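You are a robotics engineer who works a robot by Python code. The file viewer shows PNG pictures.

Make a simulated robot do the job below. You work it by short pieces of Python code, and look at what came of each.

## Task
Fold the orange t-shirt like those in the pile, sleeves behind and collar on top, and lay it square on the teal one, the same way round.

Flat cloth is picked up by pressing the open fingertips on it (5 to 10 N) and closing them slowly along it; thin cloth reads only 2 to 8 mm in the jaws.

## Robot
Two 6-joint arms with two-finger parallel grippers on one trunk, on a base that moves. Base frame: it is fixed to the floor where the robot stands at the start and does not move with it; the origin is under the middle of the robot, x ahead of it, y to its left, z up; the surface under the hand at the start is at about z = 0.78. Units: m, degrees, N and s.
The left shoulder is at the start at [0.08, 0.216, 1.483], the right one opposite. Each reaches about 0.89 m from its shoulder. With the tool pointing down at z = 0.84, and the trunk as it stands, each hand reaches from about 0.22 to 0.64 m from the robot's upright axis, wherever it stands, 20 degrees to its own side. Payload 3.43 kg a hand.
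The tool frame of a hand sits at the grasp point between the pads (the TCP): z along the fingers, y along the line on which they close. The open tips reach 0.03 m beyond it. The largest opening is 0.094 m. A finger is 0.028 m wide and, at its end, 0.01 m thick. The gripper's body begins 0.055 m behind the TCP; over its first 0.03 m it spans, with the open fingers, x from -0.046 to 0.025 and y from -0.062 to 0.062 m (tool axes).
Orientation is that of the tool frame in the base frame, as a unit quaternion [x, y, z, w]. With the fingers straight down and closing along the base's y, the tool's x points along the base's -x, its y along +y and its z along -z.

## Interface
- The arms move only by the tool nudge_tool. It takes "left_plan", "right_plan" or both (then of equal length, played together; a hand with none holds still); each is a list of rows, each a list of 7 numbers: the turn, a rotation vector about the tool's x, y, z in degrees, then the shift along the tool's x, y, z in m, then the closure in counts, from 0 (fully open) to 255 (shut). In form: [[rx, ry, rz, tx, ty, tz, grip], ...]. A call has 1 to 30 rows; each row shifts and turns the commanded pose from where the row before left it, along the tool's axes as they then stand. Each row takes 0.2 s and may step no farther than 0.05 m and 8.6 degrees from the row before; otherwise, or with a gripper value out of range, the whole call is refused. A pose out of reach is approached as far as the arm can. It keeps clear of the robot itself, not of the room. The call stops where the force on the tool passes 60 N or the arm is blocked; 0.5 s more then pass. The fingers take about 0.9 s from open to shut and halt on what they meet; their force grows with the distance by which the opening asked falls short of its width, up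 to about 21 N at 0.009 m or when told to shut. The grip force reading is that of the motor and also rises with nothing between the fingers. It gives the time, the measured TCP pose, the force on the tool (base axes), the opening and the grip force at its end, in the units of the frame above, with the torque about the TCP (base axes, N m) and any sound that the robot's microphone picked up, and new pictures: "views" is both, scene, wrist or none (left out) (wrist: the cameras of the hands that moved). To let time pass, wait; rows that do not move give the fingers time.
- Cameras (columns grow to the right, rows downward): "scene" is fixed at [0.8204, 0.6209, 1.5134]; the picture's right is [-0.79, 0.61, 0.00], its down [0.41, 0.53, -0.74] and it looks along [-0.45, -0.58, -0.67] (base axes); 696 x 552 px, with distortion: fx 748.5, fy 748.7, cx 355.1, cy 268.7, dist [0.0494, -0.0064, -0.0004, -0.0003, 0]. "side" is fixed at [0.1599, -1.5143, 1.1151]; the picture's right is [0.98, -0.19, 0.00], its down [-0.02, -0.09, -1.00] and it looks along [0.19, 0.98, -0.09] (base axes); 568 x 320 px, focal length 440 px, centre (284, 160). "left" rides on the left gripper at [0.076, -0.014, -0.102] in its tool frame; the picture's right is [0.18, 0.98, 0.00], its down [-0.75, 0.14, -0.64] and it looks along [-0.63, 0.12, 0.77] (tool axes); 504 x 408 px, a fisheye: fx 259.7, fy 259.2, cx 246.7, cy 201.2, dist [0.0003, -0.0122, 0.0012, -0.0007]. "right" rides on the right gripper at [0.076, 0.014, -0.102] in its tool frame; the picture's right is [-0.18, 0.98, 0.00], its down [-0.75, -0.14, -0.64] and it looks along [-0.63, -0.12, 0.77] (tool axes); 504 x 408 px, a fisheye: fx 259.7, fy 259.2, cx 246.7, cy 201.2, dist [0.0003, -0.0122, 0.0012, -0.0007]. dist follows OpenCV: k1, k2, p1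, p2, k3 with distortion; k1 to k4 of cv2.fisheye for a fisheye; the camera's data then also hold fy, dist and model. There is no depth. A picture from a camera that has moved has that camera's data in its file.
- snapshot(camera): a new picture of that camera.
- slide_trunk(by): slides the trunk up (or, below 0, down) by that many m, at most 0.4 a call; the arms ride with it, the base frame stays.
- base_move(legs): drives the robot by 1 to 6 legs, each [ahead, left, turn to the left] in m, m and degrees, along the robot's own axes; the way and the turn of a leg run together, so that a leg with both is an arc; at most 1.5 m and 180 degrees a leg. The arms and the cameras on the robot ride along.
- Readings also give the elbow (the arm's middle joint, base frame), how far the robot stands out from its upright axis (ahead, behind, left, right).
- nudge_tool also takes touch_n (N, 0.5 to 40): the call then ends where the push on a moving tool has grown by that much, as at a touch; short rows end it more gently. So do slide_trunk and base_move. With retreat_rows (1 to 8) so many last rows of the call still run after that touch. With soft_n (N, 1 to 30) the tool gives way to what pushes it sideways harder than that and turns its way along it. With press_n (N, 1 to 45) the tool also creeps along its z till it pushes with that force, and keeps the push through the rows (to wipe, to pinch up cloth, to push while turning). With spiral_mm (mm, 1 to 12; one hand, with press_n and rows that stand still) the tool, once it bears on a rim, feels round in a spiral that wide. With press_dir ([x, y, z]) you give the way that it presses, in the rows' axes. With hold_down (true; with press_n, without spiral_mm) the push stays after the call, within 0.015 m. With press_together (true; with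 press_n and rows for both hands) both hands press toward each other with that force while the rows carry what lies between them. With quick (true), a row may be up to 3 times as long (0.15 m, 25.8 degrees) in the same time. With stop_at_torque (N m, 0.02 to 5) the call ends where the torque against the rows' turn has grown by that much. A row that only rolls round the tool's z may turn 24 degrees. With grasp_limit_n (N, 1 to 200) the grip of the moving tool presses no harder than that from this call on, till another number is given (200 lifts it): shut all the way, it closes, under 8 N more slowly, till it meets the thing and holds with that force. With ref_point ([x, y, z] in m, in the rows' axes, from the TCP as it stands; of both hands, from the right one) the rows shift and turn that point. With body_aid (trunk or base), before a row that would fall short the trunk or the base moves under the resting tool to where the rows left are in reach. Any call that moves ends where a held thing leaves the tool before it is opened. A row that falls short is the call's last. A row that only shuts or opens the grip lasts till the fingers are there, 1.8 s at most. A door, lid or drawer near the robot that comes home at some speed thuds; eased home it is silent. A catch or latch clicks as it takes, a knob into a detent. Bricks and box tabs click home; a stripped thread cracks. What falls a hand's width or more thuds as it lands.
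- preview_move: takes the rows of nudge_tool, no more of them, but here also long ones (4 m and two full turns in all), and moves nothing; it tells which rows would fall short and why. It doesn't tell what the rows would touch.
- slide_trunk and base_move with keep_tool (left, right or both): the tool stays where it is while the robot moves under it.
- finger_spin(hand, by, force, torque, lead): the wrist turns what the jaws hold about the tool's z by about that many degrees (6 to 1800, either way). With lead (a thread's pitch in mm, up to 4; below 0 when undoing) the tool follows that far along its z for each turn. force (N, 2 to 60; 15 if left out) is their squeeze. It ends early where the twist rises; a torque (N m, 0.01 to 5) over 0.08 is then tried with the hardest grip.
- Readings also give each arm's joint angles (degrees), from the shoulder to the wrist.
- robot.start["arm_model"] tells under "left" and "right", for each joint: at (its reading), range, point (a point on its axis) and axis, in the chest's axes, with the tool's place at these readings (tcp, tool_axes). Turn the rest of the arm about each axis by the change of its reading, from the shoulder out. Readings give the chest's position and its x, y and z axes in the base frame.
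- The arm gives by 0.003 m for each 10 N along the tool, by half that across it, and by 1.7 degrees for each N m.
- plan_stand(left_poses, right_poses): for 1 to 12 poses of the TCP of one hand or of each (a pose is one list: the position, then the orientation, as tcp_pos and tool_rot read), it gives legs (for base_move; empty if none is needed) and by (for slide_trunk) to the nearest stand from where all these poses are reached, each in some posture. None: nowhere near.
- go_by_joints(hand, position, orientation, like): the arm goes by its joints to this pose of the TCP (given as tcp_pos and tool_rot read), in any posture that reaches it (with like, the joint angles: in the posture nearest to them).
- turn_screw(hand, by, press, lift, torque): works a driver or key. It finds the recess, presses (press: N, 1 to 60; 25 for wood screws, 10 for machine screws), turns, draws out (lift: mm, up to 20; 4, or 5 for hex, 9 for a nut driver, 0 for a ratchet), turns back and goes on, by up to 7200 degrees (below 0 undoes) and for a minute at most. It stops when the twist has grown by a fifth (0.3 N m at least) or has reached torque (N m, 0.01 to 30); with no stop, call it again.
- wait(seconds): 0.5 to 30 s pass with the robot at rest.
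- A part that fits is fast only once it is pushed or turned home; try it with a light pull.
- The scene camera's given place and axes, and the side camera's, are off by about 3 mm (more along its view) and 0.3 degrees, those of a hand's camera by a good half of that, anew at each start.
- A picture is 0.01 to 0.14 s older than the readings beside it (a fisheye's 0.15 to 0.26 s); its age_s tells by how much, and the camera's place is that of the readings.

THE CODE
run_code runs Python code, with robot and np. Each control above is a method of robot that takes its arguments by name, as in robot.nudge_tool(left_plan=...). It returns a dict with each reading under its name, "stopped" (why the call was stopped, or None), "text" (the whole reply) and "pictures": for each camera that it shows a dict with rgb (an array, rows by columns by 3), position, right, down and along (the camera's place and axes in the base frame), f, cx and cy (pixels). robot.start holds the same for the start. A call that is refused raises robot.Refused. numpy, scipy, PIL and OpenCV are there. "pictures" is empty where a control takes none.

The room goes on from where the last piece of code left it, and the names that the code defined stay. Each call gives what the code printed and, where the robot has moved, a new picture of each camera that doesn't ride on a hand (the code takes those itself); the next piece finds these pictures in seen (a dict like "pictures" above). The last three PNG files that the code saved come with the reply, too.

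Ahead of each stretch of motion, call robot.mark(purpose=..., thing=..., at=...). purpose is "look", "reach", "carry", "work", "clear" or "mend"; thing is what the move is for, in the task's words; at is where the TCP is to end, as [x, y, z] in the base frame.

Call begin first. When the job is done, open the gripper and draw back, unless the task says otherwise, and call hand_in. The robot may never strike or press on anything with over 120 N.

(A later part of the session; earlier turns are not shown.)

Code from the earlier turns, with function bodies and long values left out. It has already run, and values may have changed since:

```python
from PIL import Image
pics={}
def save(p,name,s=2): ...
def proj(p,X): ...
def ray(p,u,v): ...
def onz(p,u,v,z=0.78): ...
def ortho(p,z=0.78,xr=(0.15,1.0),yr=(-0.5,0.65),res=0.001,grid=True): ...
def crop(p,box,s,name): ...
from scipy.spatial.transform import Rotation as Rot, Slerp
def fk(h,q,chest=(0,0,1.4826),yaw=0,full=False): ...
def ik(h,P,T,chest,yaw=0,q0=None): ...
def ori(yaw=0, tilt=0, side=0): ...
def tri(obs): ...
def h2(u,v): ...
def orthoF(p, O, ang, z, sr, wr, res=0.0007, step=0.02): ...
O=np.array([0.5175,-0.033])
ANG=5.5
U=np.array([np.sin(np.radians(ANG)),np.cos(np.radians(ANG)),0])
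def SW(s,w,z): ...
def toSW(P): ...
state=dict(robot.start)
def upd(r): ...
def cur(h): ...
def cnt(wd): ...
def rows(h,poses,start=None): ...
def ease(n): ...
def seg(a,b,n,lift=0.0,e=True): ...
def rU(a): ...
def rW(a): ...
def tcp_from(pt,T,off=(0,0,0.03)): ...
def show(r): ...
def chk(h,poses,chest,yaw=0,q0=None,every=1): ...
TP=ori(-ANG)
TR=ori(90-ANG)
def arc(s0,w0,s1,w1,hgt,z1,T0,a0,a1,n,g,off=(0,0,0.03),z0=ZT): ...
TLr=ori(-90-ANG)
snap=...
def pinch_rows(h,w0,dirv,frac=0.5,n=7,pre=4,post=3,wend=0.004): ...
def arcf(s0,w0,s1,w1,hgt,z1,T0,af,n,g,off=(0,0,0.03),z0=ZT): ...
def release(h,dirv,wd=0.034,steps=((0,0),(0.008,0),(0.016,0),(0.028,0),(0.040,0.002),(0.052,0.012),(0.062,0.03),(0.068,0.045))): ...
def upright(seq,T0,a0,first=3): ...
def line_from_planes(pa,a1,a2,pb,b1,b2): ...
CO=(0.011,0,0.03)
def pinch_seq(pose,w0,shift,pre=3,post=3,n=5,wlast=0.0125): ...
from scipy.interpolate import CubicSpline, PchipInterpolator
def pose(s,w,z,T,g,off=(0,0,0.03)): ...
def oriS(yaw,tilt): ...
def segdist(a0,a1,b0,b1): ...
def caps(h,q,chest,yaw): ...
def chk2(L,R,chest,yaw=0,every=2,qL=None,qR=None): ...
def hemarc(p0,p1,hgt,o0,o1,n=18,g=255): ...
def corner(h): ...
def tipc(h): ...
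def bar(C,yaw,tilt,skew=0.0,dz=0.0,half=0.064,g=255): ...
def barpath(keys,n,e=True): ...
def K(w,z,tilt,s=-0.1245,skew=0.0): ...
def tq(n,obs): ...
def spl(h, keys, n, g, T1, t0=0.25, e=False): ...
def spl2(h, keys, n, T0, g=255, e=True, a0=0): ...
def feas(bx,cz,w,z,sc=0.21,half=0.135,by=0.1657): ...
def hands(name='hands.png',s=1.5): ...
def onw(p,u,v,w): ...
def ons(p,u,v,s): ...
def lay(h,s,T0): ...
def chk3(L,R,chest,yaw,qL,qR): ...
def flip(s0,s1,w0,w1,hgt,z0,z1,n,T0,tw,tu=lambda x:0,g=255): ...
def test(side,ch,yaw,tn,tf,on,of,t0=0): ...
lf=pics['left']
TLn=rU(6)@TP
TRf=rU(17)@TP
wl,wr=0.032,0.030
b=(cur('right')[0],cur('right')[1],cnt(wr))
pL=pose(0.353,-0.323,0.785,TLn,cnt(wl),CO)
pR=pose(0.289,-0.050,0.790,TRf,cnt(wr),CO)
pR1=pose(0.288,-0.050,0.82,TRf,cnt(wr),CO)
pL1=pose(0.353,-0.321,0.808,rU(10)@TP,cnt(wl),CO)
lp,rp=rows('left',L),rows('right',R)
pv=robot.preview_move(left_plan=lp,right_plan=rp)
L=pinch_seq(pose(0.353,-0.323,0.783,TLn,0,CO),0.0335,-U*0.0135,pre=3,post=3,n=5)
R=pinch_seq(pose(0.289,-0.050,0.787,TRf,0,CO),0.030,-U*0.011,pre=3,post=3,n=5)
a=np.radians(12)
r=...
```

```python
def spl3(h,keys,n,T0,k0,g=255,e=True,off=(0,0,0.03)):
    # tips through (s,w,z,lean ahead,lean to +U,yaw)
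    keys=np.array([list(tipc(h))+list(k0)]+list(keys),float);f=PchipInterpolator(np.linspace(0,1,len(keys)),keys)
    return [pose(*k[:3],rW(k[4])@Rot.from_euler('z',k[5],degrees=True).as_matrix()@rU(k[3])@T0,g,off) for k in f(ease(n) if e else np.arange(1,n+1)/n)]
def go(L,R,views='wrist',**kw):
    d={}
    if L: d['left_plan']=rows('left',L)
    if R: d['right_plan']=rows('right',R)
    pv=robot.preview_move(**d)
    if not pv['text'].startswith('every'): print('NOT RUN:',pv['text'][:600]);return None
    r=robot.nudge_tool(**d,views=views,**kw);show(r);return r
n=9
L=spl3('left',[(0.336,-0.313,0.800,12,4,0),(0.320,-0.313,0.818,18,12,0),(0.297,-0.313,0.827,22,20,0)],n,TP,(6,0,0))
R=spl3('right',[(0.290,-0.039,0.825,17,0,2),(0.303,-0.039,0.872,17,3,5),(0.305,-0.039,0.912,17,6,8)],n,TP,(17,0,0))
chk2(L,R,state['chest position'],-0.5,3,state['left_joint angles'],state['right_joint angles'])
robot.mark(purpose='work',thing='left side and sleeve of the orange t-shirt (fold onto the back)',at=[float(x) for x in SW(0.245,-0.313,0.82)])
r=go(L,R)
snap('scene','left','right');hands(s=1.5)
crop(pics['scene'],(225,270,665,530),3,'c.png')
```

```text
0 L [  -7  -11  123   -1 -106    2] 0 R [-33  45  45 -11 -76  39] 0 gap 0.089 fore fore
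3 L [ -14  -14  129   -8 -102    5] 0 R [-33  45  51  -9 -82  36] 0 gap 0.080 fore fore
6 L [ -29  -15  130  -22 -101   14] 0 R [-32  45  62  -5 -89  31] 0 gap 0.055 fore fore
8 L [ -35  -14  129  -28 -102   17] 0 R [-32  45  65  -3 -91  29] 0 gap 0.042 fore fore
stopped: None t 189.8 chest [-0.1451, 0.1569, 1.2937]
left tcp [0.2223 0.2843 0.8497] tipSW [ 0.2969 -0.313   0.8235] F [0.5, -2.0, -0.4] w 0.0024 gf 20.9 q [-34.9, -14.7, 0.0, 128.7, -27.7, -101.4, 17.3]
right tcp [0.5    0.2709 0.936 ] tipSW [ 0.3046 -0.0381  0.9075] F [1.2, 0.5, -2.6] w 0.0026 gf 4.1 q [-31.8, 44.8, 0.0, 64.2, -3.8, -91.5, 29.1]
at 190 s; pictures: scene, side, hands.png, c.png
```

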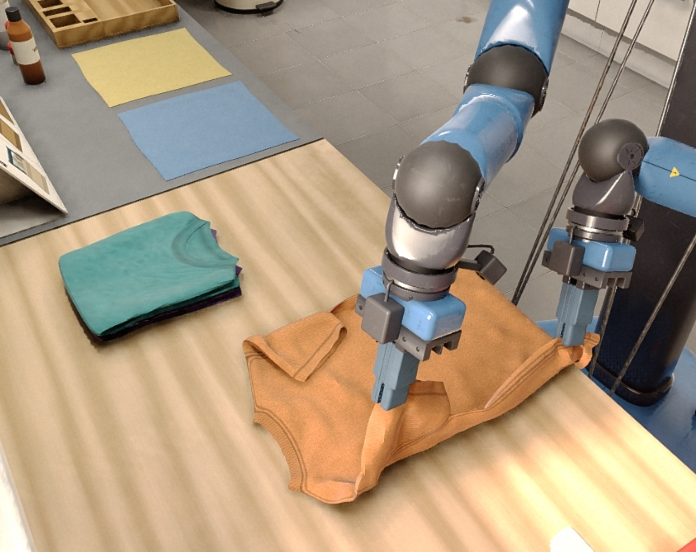

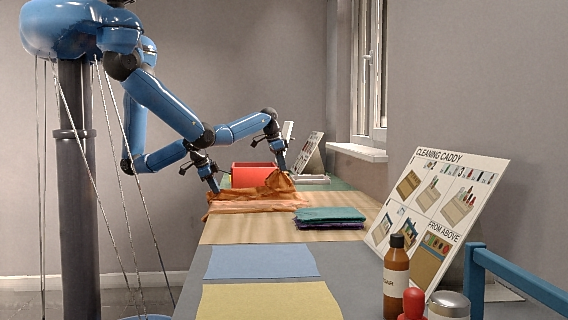

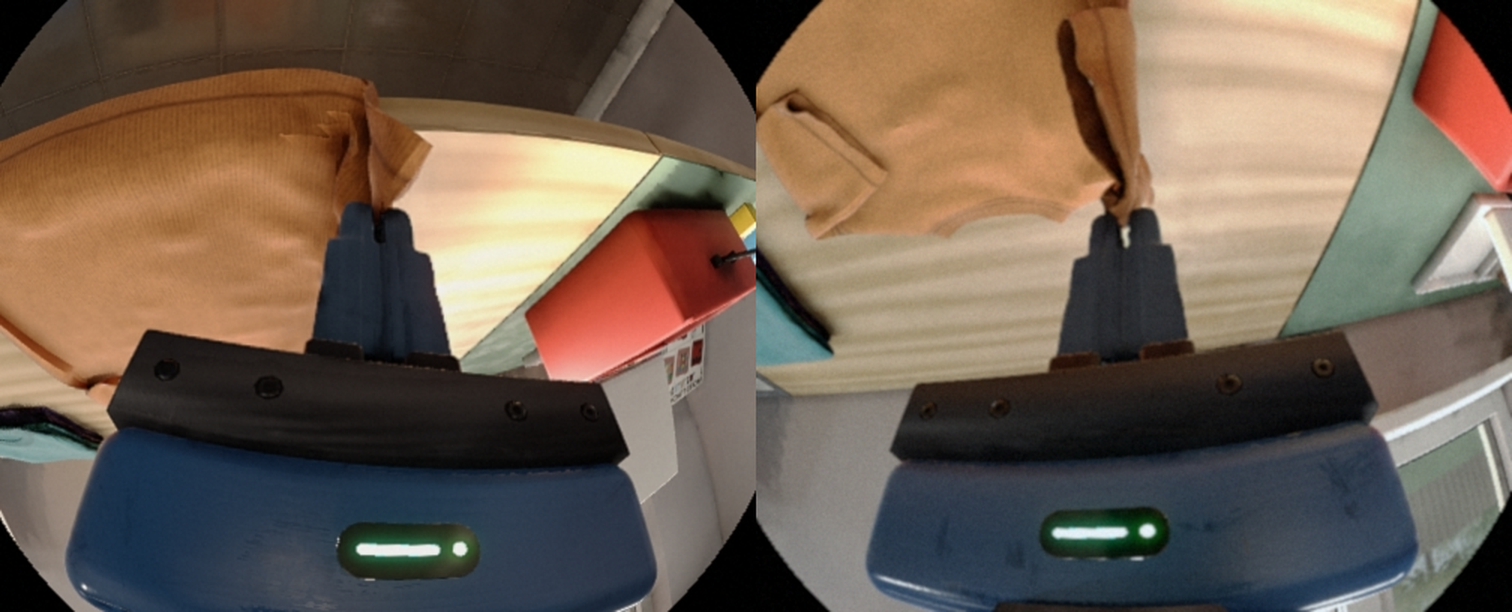

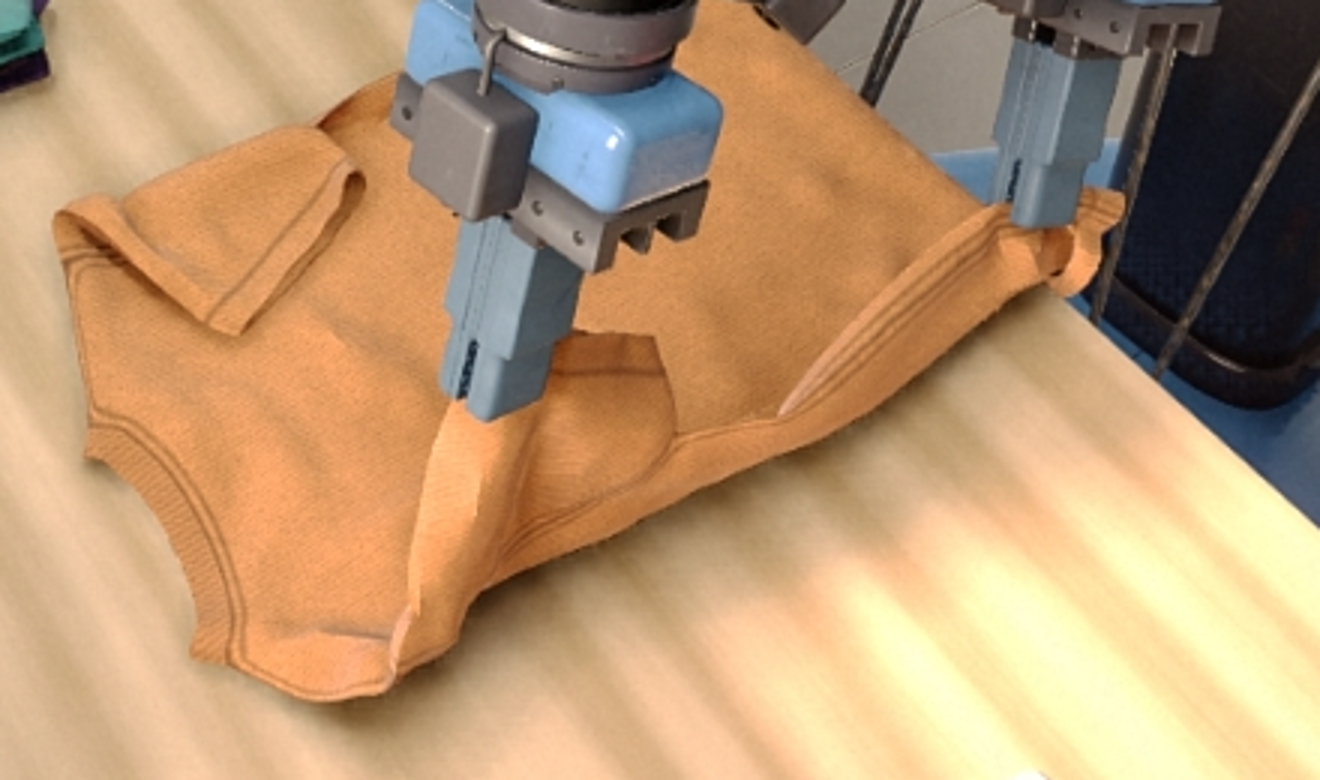

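```python
n=10
L=spl3('left',[(0.278,-0.313,0.823,24,28,0),(0.262,-0.313,0.815,25,36,0),(0.250,-0.313,0.803,25,42,0)],n,TP,(22,20,0))
R=spl3('right',[(0.252,-0.039,0.893,14,15,11),(0.212,-0.039,0.855,12,23,14),(0.190,-0.039,0.806,10,27,15)],n,TP,(17,6,8))
chk2(L,R,state['chest position'],-0.5,3,state['left_joint angles'],state['right_joint angles'])
r=go(L,R)
snap('scene','left','right');hands(s=1.5)
crop(pics['scene'],(225,270,665,530),3,'c.png')
im=orthoF(pics['scene'],O,ANG,0.785,(-0.02,0.42),(-0.40,0.10),0.0005,0.02); Image.fromarray(im).save('ortho.png')
```

```text
0 L [ -37  -14  128  -30 -102   18] 0 R [-30  42  68  -1 -92  28] 0 gap 0.044 fore upper
3 L [ -45  -12  123  -39 -105   21] 0 R [-23  36  77  10 -91  20] 0 gap 0.044 fore upper
6 L [ -52   -8  114  -46 -108   24] 0 R [-15  30  76  21 -85  10] 0 gap 0.037 fore upper
9 L [ -54   -6  109  -49 -109   26] 0 R [-12  29  71  25 -80   5] 0 gap 0.030 fore upper
stopped: None t 192.4 chest [-0.1452, 0.1569, 1.2937]
left tcp [0.2156 0.2283 0.823 ] tipSW [ 0.2494 -0.3129  0.8029] F [-1.4, -1.3, -1.1] w 0.0024 gf 20.9 q [-54.7, -6.1, 0.0, 108.4, -49.4, -109.1, 25.6]
right tcp [0.4912 0.1458 0.8313] tipSW [ 0.1902 -0.038   0.8057] F [0.8, -0.6, 0.1] w 0.0026 gf 3.8 q [-12.3, 28.3, 0.0, 71.0, 24.8, -79.9, 4.6]
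at 192 s; pictures: scene, side, hands.png, c.png, ortho.png
```

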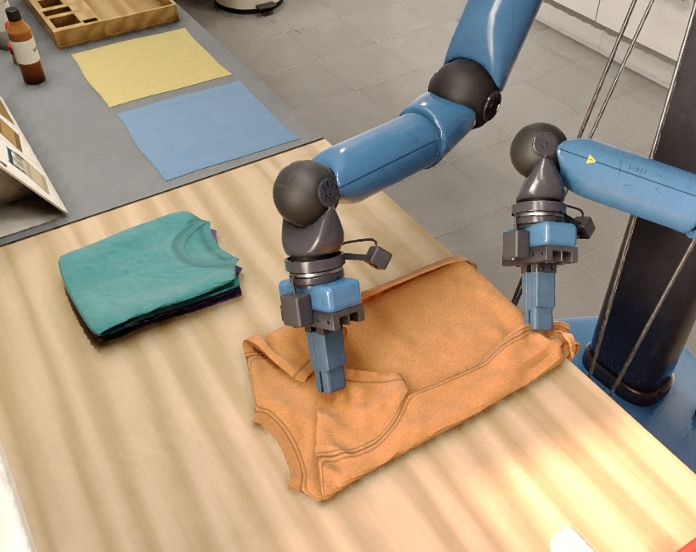

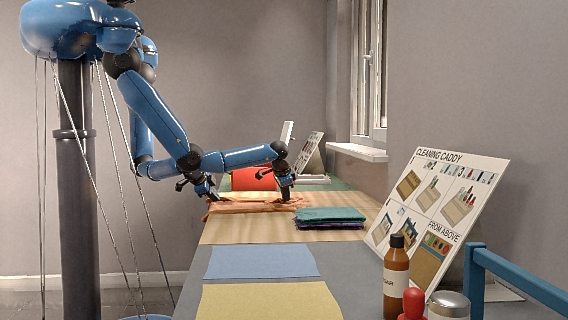

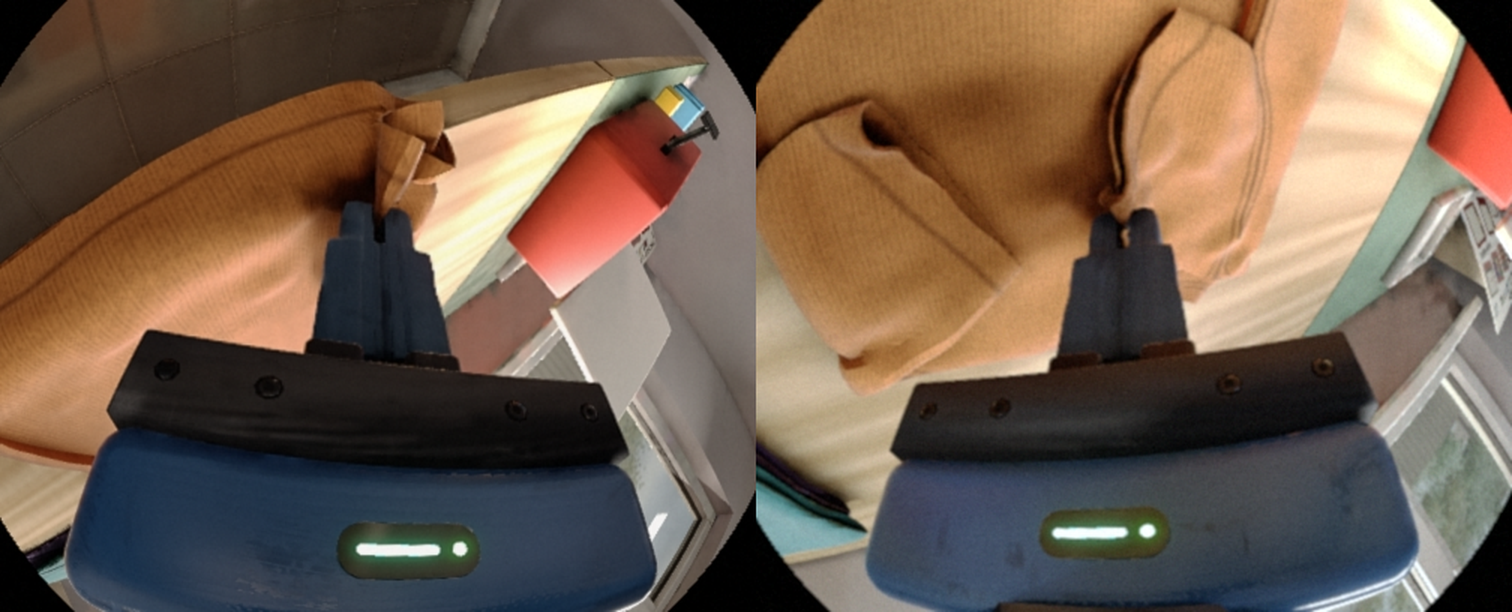

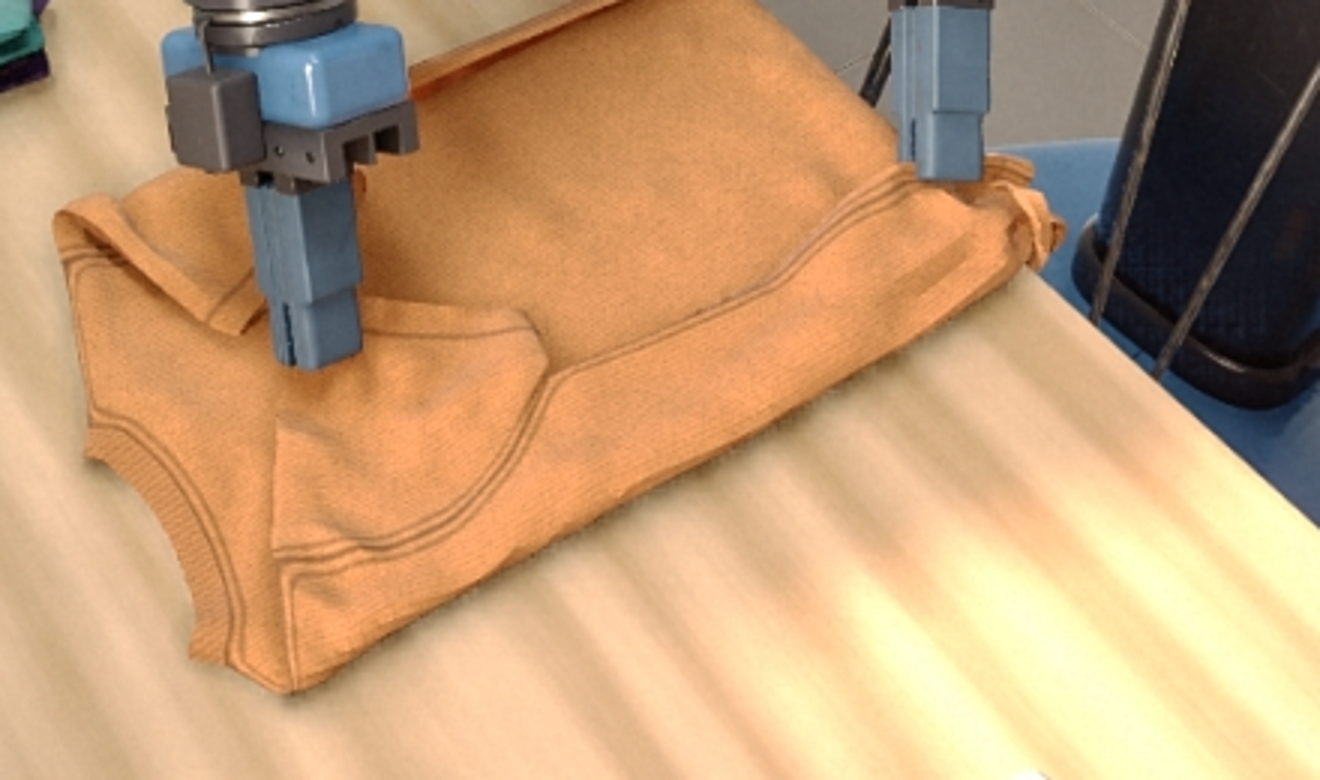

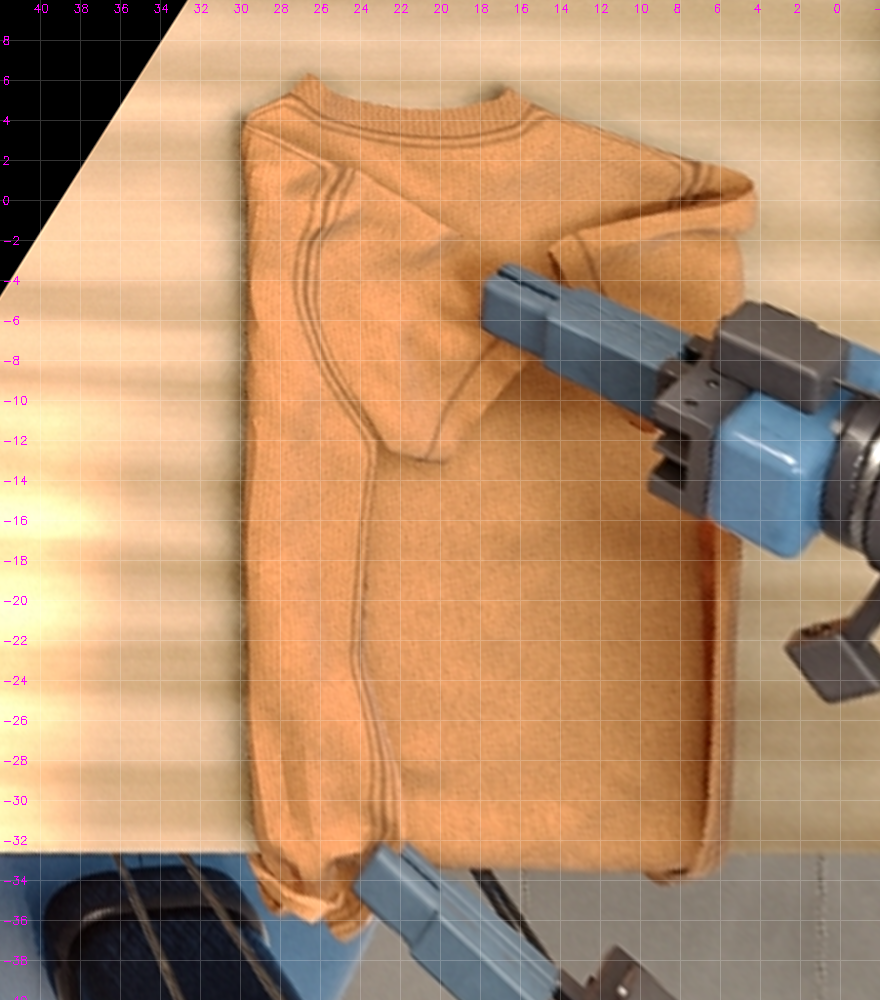

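```python
def P6(k,T0,g): return pose(*k[:3],rW(k[4])@Rot.from_euler('z',k[5],degrees=True).as_matrix()@rU(k[3])@T0,g)
robot.mark(purpose='clear',thing='left flap of the orange t-shirt',at=[float(x) for x in SW(0.21,-0.31,0.87)])
L=[P6(k,TP,cnt(g)) for k,g in (((0.248,-0.313,0.803,25,42,0),0.014),((0.246,-0.313,0.805,25,42,0),0.022),((0.243,-0.313,0.807,25,42,0),0.024),((0.233,-0.313,0.810,25,40,0),0.024),((0.220,-0.313,0.817,25,35,0),0.024),((0.210,-0.311,0.832,25,28,0),0.026),((0.208,-0.305,0.85,25,21,0),0.03))]
R=[P6(k,TP,cnt(g)) for k,g in (((0.188,-0.039,0.803,10,27,15),0.014),((0.185,-0.039,0.802,10,27,15),0.024),((0.181,-0.039,0.803,10,27,15),0.028),((0.170,-0.040,0.807,10,27,14),0.028),((0.155,-0.042,0.818,10,25,12),0.028),((0.135,-0.046,0.838,10,20,9),0.03),((0.11,-0.055,0.86,10,14,6),0.03))]
chk2(L,R,state['chest position'],-0.5,2,state['left_joint angles'],state['right_joint angles'])
r=go(L,R)
snap('scene','left','right');hands(s=1.5)
crop(pics['scene'],(225,270,665,530),3,'c.png')
im=orthoF(pics['scene'],O,ANG,0.785,(-0.02,0.42),(-0.40,0.10),0.0005,0.02); Image.fromarray(im).save('ortho.png')
```

```text
0 L [ -55   -6  108  -49 -109   26] 0 R [-12  28  70  25 -80   4] 0 gap 0.029 fore upper
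2 L [ -55   -5  108  -49 -110   26] 0 R [-12  28  71  25 -81   4] 0 gap 0.026 fore upper
4 L [ -56   -4  112  -45 -111   27] 0 R [-10  27  76  23 -86   7] 0 gap 0.027 fore upper
6 L [ -50   -5  123  -34 -110   26] 0 R [ -10   27   87   12 -100   14] 0 gap 0.065 fore upper
stopped: None t 194.5 chest [-0.1453, 0.1568, 1.2937]
left tcp [0.2206 0.1948 0.8756] tipSW [ 0.2079 -0.3046  0.8502] F [-2.6, -1.3, -3.7] w 0.0304 gf 0.0 q [-50.4, -4.8, 0.0, 123.5, -34.2, -110.1, 26.0]
right tcp [0.4671 0.0745 0.8893] tipSW [ 0.1098 -0.0554  0.8607] F [1.8, 1.7, -1.5] w 0.0306 gf 0.1 q [-10.2, 26.9, 0.0, 87.4, 11.7, -100.6, 14.3]
at 195 s; pictures: scene, side, hands.png, c.png, ortho.png
```

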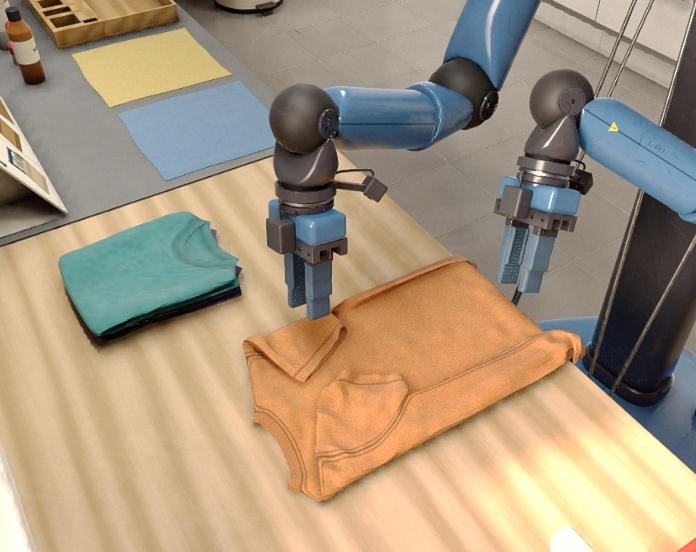

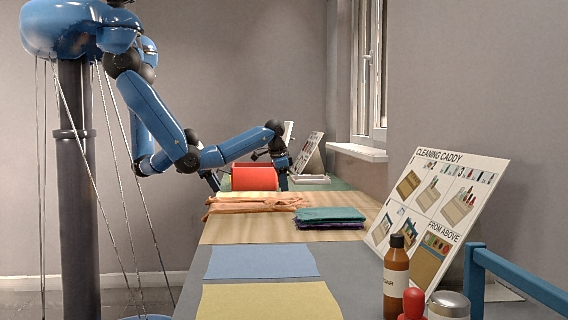

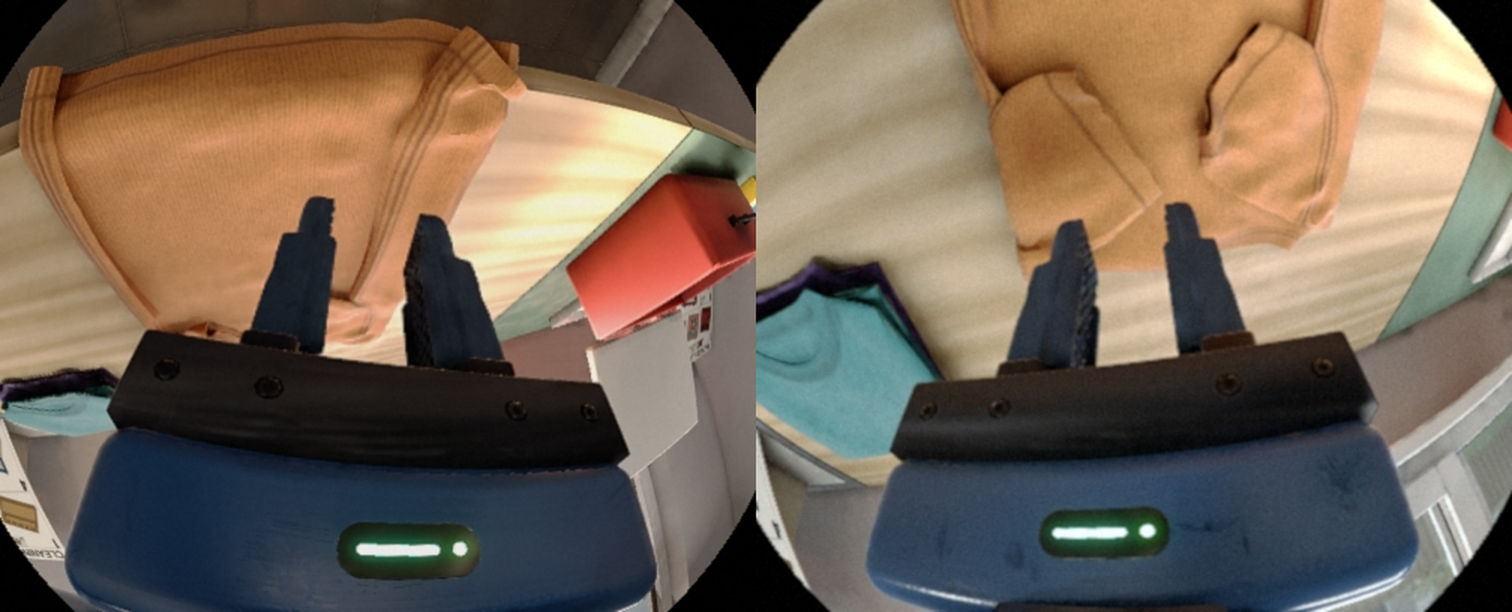

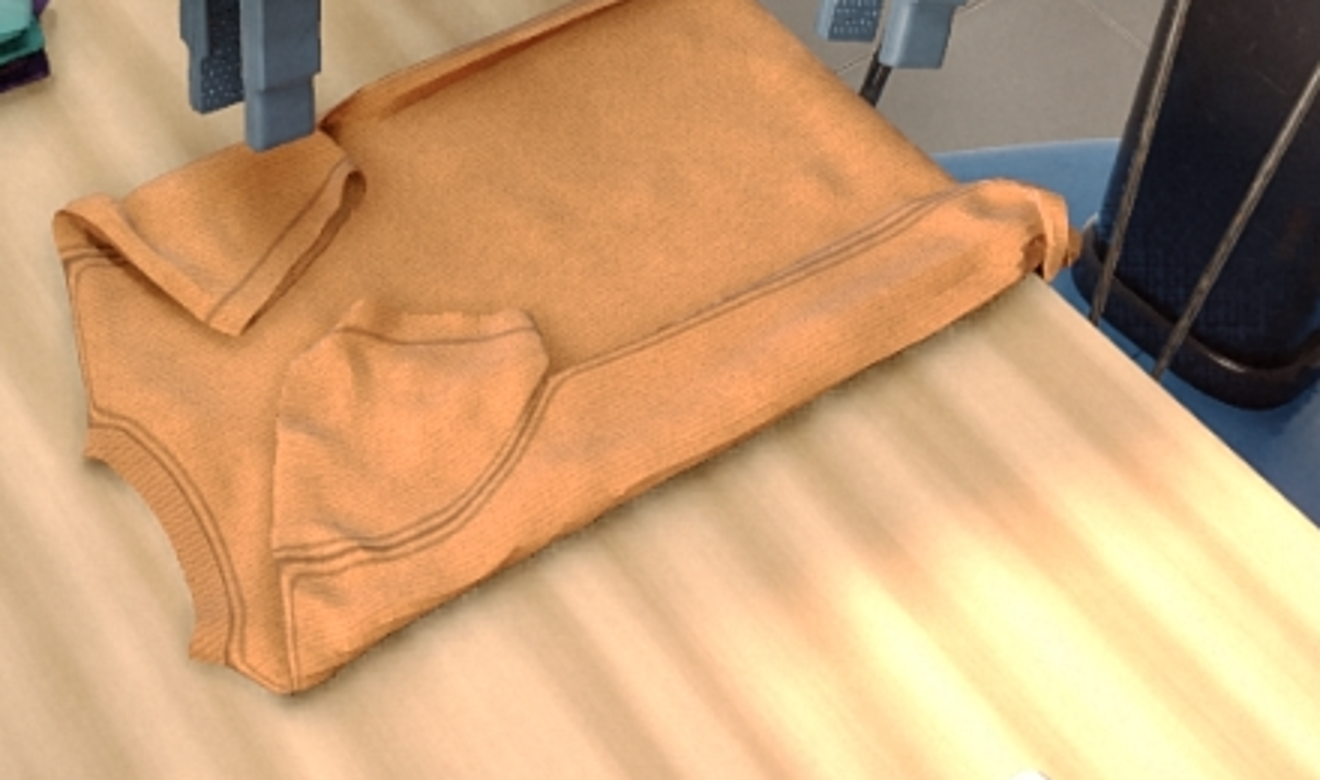

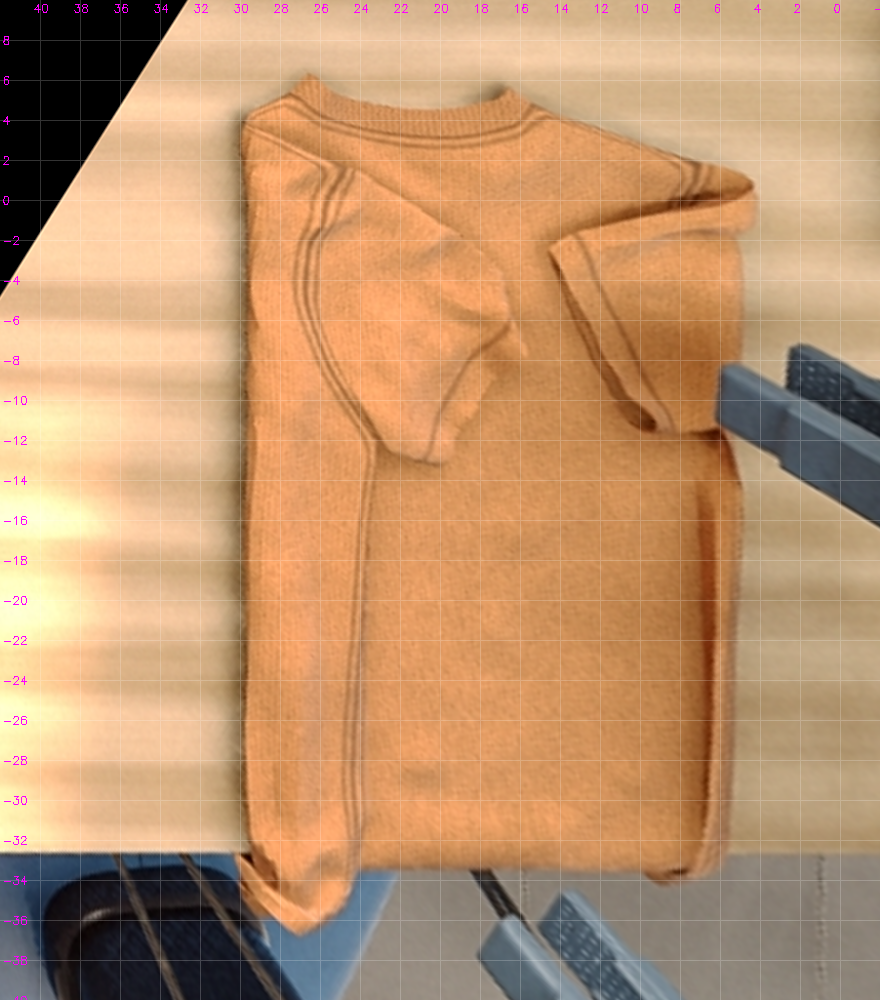

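```python
crop(pics['left'],(220,0,380,130),7,'a.png')
crop(pics['left'],(0,20,140,230),5,'b.png')
snap('side');crop(pics['side'],(190,185,320,235),9,'c.png')
```

```text
at 195 s; pictures: a.png, b.png, c.png
```

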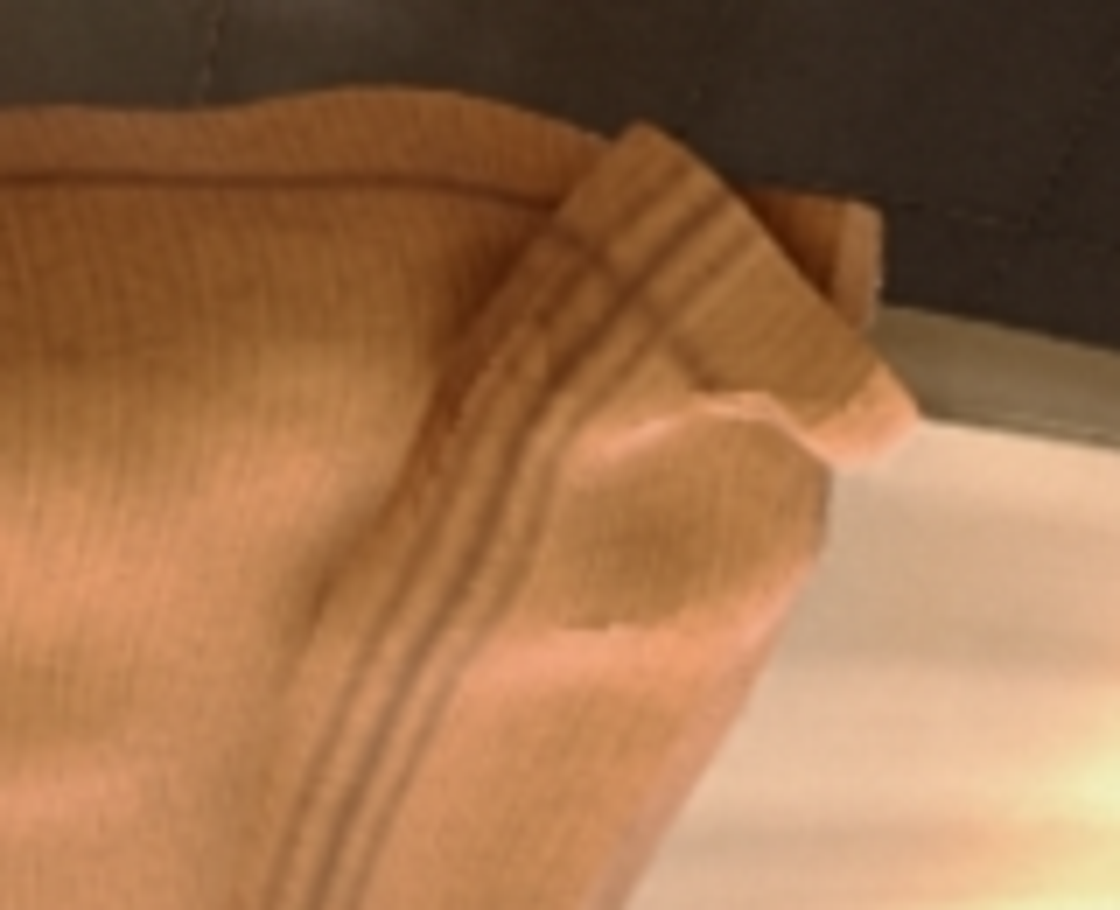

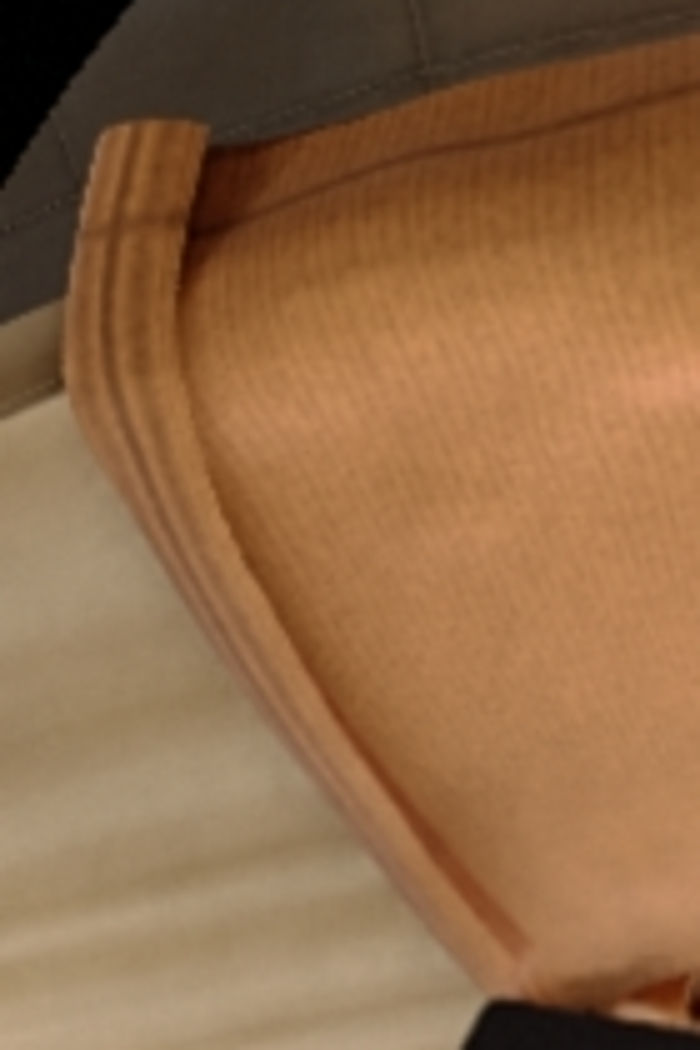

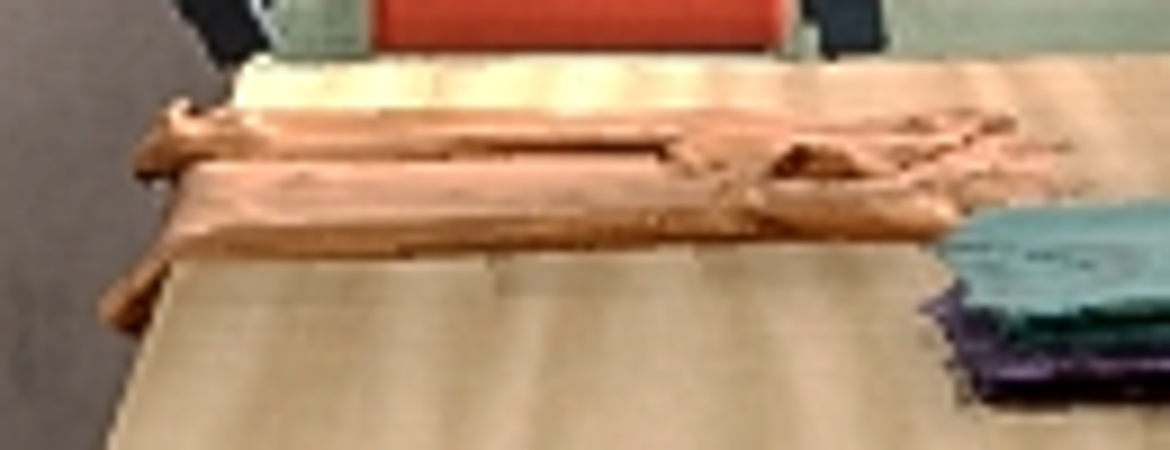

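```python
def rightfold():
    R=[P6(k,TP,0) for k in ((0.062,-0.312,0.783,6,0,0),(0.081,-0.313,0.80,12,-4,0),(0.12,-0.313,0.822,22,-20,0),(0.152,-0.313,0.815,25,-36,0),(0.167,-0.313,0.803,25,-42,0),(0.195,-0.313,0.817,25,-35,0))]
    L=[P6(k,TP,0) for k in ((0.112,-0.04,0.788,17,0,0),(0.125,-0.04,0.83,17,0,0),(0.122,-0.04,0.905,17,-6,0),(0.215,-0.04,0.86,12,-23,0),(0.25,-0.04,0.81,10,-27,0),(0.285,-0.04,0.82,10,-25,0))]
    return L,R
for s_b in (0.2,0.25,0.29):
  for hd in (-0.5,-5.5,-10.5):
    for w_b in (-0.678,):
        c=SW(s_b,w_b,1.2937);L,R=rightfold()
        o=chk3(L,R,c,hd,[0,30,0,70,0,-100,0],[0,0,0,100,0,-100,0])
        o2=chk3([pose(0.272,0.02,0.785,TLr,0)],[pose(0.147,0.02,0.785,TR,0)],c,hd,[0,40,0,50,0,-100,-85],[0,40,0,50,0,-100,-70])
        print(s_b,hd,c.round(3),o[:3],o2[:3],o2[3][3],o2[4][3])
```

```text
0.2 -0.5 [-0.138  0.231  1.294] (np.float64(-0.006), (5, 'upper', 'fore'), np.float64(15.1)) (np.float64(0.026), (0, 'box', 'box'), np.float64(21.9)) 12.0 28.0
0.2 -5.5 [-0.138  0.231  1.294] (np.float64(-0.015), (5, 'upper', 'fore'), np.float64(8.0)) (np.float64(0.023), (0, 'box', 'box'), np.float64(9.9)) 12.0 12.0
0.2 -10.5 [-0.138  0.231  1.294] (np.float64(-0.023), (5, 'upper', 'fore'), np.float64(0.3)) (np.float64(0.028), (0, 'box', 'box'), np.float64(25.5)) 33.0 12.0
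0.25 -0.5 [-0.133  0.281  1.294] (np.float64(0.018), (5, 'upper', 'fore'), np.float64(4.8)) (np.float64(0.033), (0, 'box', 'box'), np.float64(32.3)) 12.0 38.0
0.25 -5.5 [-0.133  0.281  1.294] (np.float64(0.012), (5, 'upper', 'fore'), np.float64(0.0)) (np.float64(0.025), (0, 'box', 'box'), np.float64(16.6)) 12.0 12.0
0.25 -10.5 [-0.133  0.281  1.294] (np.float64(0.009), (4, 'upper', 'fore'), np.float64(0.0)) (np.float64(0.023), (0, 'box', 'box'), np.float64(16.9)) 12.0 12.0
0.29 -0.5 [-0.13   0.321  1.294] (np.float64(0.038), (5, 'upper', 'fore'), np.float64(18.8)) (np.float64(0.04), (0, 'box', 'box'), np.float64(42.5)) 12.0 41.0
0.29 -5.5 [-0.13   0.321  1.294] (np.float64(0.036), (5, 'upper', 'fore'), np.float64(3.7)) (np.float64(0.031), (0, 'box', 'box'), np.float64(26.8)) 12.0 25.0
0.29 -10.5 [-0.13   0.321  1.294] (np.float64(0.033), (4, 'upper', 'fore'), np.float64(0.0)) (np.float64(0.024), (0, 'box', 'box'), np.float64(12.1)) 12.0 12.0
at 195 s; pictures: none, as the robot has not moved
```

```python
for s_b in (0.27,0.29):
  for hd in (-8,-10.5):
    for w_b in (-0.66,-0.645,-0.63):
        c=SW(s_b,w_b,1.2937);L,R=rightfold()
        o=chk3(L,R,c,hd,[0,30,0,70,0,-100,0],[0,0,0,100,0,-100,0])
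        o2=chk3([pose(0.277,0.025,0.785,TLr,0)],[pose(0.142,0.025,0.785,TR,0)],c,hd,[0,40,0,50,0,-100,-85],[0,40,0,50,0,-100,-70])
        print(s_b,w_b,hd,c.round(3),o[:3],o2[:3],o2[3][3],o2[4][3])
```

```text
0.27 -0.66 -8 [-0.114  0.299  1.294] (np.float64(0.024), (4, 'upper', 'fore'), np.float64(0.0)) (np.float64(0.03), (0, 'box', 'box'), np.float64(2.8)) 12.0 26.0
0.27 -0.645 -8 [-0.099  0.298  1.294] (np.float64(0.026), (4, 'upper', 'fore'), np.float64(4.6)) (np.float64(0.029), (0, 'box', 'box'), np.float64(0.0)) 32.0 39.0
0.27 -0.63 -8 [-0.084  0.296  1.294] (np.float64(0.032), (4, 'upper', 'fore'), np.float64(11.0)) (np.float64(0.029), (0, 'box', 'box'), np.float64(0.0)) 42.0 48.0
0.27 -0.66 -10.5 [-0.114  0.299  1.294] (np.float64(0.022), (4, 'upper', 'fore'), np.float64(0.0)) (np.float64(0.03), (0, 'box', 'box'), np.float64(3.7)) 28.0 12.0
0.27 -0.645 -10.5 [-0.099  0.298  1.294] (np.float64(0.024), (4, 'upper', 'fore'), np.float64(1.2)) (np.float64(0.029), (0, 'box', 'box'), np.float64(0.0)) 39.0 31.0
0.27 -0.63 -10.5 [-0.084  0.296  1.294] (np.float64(0.029), (4, 'upper', 'fore'), np.float64(7.6)) (np.float64(0.029), (0, 'box', 'box'), np.float64(0.0)) 48.0 42.0
0.29 -0.66 -8 [-0.112  0.319  1.294] (np.float64(0.036), (4, 'upper', 'fore'), np.float64(0.0)) (np.float64(0.032), (0, 'box', 'box'), np.float64(8.0)) 12.0 29.0
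0.29 -0.645 -8 [-0.097  0.317  1.294] (np.float64(0.038), (4, 'upper', 'fore'), np.float64(0.0)) (np.float64(0.029), (0, 'box', 'box'), np.float64(0.0)) 24.0 41.0
0.29 -0.63 -8 [-0.082  0.316  1.294] (np.float64(0.041), (4, 'upper', 'fore'), np.float64(5.2)) (np.float64(0.029), (0, 'box', 'box'), np.float64(0.0)) 37.0 49.0
0.29 -0.66 -10.5 [-0.112  0.319  1.294] (np.float64(0.035), (4, 'upper', 'fore'), np.float64(0.0)) (np.float64(0.029), (0, 'box', 'box'), np.float64(1.6)) 12.0 12.0
0.29 -0.645 -10.5 [-0.097  0.317  1.294] (np.float64(0.037), (4, 'upper', 'fore'), np.float64(0.0)) (np.float64(0.029), (0, 'box', 'box'), np.float64(0.0)) 34.0 34.0
0.29 -0.63 -10.5 [-0.082  0.316  1.294] (np.float64(0.039), (4, 'upper', 'fore'), np.float64(1.9)) (np.float64(0.029), (0, 'box', 'box'), np.float64(0.0)) 44.0 44.0
at 195 s; pictures: none, as the robot has not moved
```

```python
robot.mark(purpose='reach',thing='right hem corner and right sleeve of the orange t-shirt',at=[float(x) for x in SW(0.063,-0.312,0.812)])
r=robot.base_move(legs=[[0.046,0.162,-10]]);show(r);print(r['robot x, y, heading'],toSW(state['chest position']))
def yawc(): a=state['chest axes'][0];return float(np.degrees(np.arctan2(a[1],a[0])))
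print(yawc(),state['chest axes'])
n=12
L=spl('left',[(0.225,-0.13,0.865),(0.125,-0.05,0.845),(0.113,-0.041,0.82)],n,cnt(0.030),rU(14)@TP,t0=0.0,e=True)
R=spl('right',[(0.10,-0.13,0.87),(0.066,-0.275,0.845),(0.064,-0.308,0.82)],n,cnt(0.034),rU(12)@TP,t0=0.0,e=True)
chk2(L,R,state['chest position'],r['robot x, y, heading'][2],2,state['left_joint angles'],state['right_joint angles'])
```

```text
stopped: None t 196.5 chest [-0.0831, 0.3156, 1.2937]
left tcp [0.2835 0.289  0.8753] tipSW [ 0.3054 -0.2496  0.8499] F [-1.8, -2.3, -3.0] w 0.0304 gf 0.1 q [-50.4, -4.8, 0.0, 123.4, -34.3, -110.1, 26.0]
right tcp [0.5054 0.1276 0.8889] tipSW [ 0.1653 -0.0212  0.8603] F [0.7, -0.9, -0.6] w 0.0306 gf 0.1 q [-10.2, 26.9, 0.0, 87.4, 11.7, -100.6, 14.2]
[-0.0859, 0.316, -10.2] [ 0.28943016 -0.63124679  1.2937    ]
-10.381719114294066 [[0.9836, -0.1802, -0.0007], [0.1802, 0.9836, -0.0012], [0.0009, 0.001, 1.0]]
0 L [ -48   -1  121  -33 -110   25] 0 R [  -9   25   92   11 -103   13] 0 gap 0.062 fore fore
2 L [ -43    9  111  -28 -109   24] 0 R [  -6   18  103   10 -109   10] 0 gap 0.040 fore fore
4 L [ -40   21   95  -23 -105   27] 0 R [  -4    8  118    9 -114    6] 0 gap -0.015 body body
6 L [-39  36  70 -18 -95  35] 0 R [   0   -9  133    6 -113    1] 0 gap 0.046 cam box
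8 L [-38  39  62 -14 -91  39] 0 R [  -1  -16  137    3 -109   -1] 0 gap 0.086 cam box
10 L [-37  40  58 -10 -88  40] 0 R [  -3  -19  137    1 -106   -1] 0 gap 0.104 cam box
11 L [-37  40  58  -9 -87  41] 0 R [  -4  -20  136    0 -105   -1] 0 gap 0.107 cam box
at 196 s; pictures: scene, side
```

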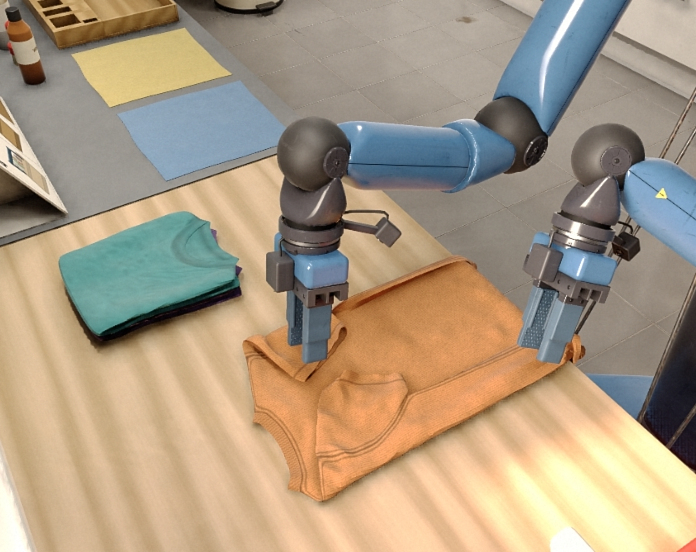

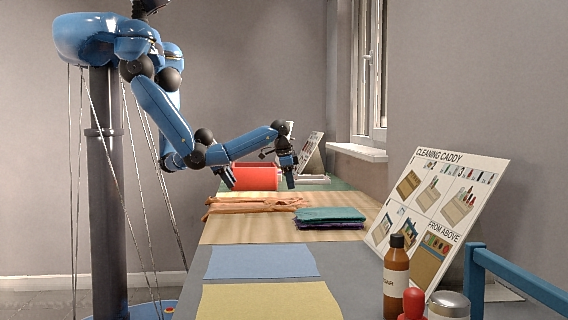

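```python
n=14
L=spl('left',[(0.275,-0.135,0.865),(0.195,-0.055,0.852),(0.125,-0.042,0.835),(0.113,-0.041,0.812)],n,cnt(0.030),rU(12)@TP,t0=0.0,e=True)
R=spl('right',[(0.085,-0.10,0.868),(0.058,-0.22,0.858),(0.062,-0.30,0.835),(0.064,-0.311,0.81)],n,cnt(0.034),rU(11)@TP,t0=0.0,e=True)
chk2(L,R,state['chest position'],yawc(),1,state['left_joint angles'],state['right_joint angles'])
print(max(np.linalg.norm(x[3:6]) for x in rows('left',L)),max(np.linalg.norm(x[3:6]) for x in rows('right',R)))
o=chk3(L,R,state['chest position'],yawc(),state['left_joint angles'],state['right_joint angles']);print(o)
if o[0]>0.025:
    r=go(L,R)
    snap('scene','left','right');hands(s=1.5)
    a=orthoF(pics['right'],O,ANG,0.785,(0.0,0.18),(-0.38,-0.20),0.0003,0.01)
    b=orthoF(pics['left'],O,ANG,0.79,(0.02,0.20),(-0.14,0.04),0.0003,0.01)
    Image.fromarray(np.hstack([a,b])).save('b.png')
```

```text
0 L [ -47   -2  122  -33 -110   24] 0 R [  -8   25   90   12 -103   13] 0 gap 0.073 fore fore
1 L [ -43    2  119  -31 -109   21] 0 R [  -6   23   95   12 -105   11] 0 gap 0.078 fore fore
2 L [ -40    6  115  -28 -108   20] 0 R [  -4   20  100   11 -108    8] 0 gap 0.081 fore fore
3 L [ -37   11  109  -26 -108   20] 0 R [  -2   17  105   11 -110    6] 0 gap 0.073 body body
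4 L [ -35   17  101  -23 -106   21] 0 R [  -1   12  113   10 -113    4] 0 gap 0.041 body body
5 L [ -35   24   91  -21 -102   24] 0 R [   1    5  121   10 -115    2] 0 gap 0.055 body body
6 L [-35  29  81 -19 -99  28] 0 R [   2   -2  128    8 -115    0] 0 gap 0.054 cam body
7 L [-36  34  73 -17 -96  32] 0 R [   2   -8  133    7 -114   -1] 0 gap 0.070 cam body
8 L [-37  38  65 -15 -93  35] 0 R [   1  -14  136    6 -112   -1] 0 gap 0.089 cam box
9 L [-37  40  61 -13 -91  37] 0 R [   0  -17  137    4 -109   -2] 0 gap 0.098 cam box
10 L [-37  40  58 -12 -90  39] 0 R [  -1  -18  137    3 -107   -1] 0 gap 0.104 cam box
11 L [-37  41  57 -10 -89  40] 0 R [  -2  -19  136    2 -106   -1] 0 gap 0.108 cam box
12 L [-36  41  55  -9 -87  40] 0 R [  -3  -20  135    1 -105   -1] 0 gap 0.110 fore fore
13 L [-36  41  54  -8 -87  41] 0 R [  -4  -20  135    0 -104   -1] 0 gap 0.111 fore fore
0.045417791982362246 0.04747787720497032
(np.float64(0.041), (4, 'body', 'body'), np.float64(0.0), array([-36.,  41.,   0.,  54.,  -8., -87.,  41.]), array([  -4.,  -20.,    0.,  135.,    0., -104.,   -1.]))
stopped: None t 200.4 chest [-0.0842, 0.314, 1.2937]
left tcp [0.4816 0.0837 0.8421] tipSW [ 0.1128 -0.0406  0.8128] F [-3.2, -1.8, 0.2] w 0.0304 gf 0.0 q [-35.9, 41.3, 0.0, 54.8, -8.1, -86.9, 40.6]
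right tcp [0.208  0.0606 0.8398] tipSW [ 0.0636 -0.3114  0.8103] F [0.7, 0.0, -1.5] w 0.0334 gf 0.0 q [-3.9, -19.8, 0.0, 134.9, 0.5, -104.2, -1.0]
Traceback (most recent call last):
  File "code87", line 13, in <module>
    Image.fromarray(np.hstack([a,b])).save('b.png')
                    ~~~~~~~~~^^^^^^^
ValueError: all the input array dimensions except for the concatenation axis must match exactly, but along dimension 0, the array at index 0 has size 600 and the array at index 1 has size 601
at 200 s; pictures: scene, side, hands.png
```

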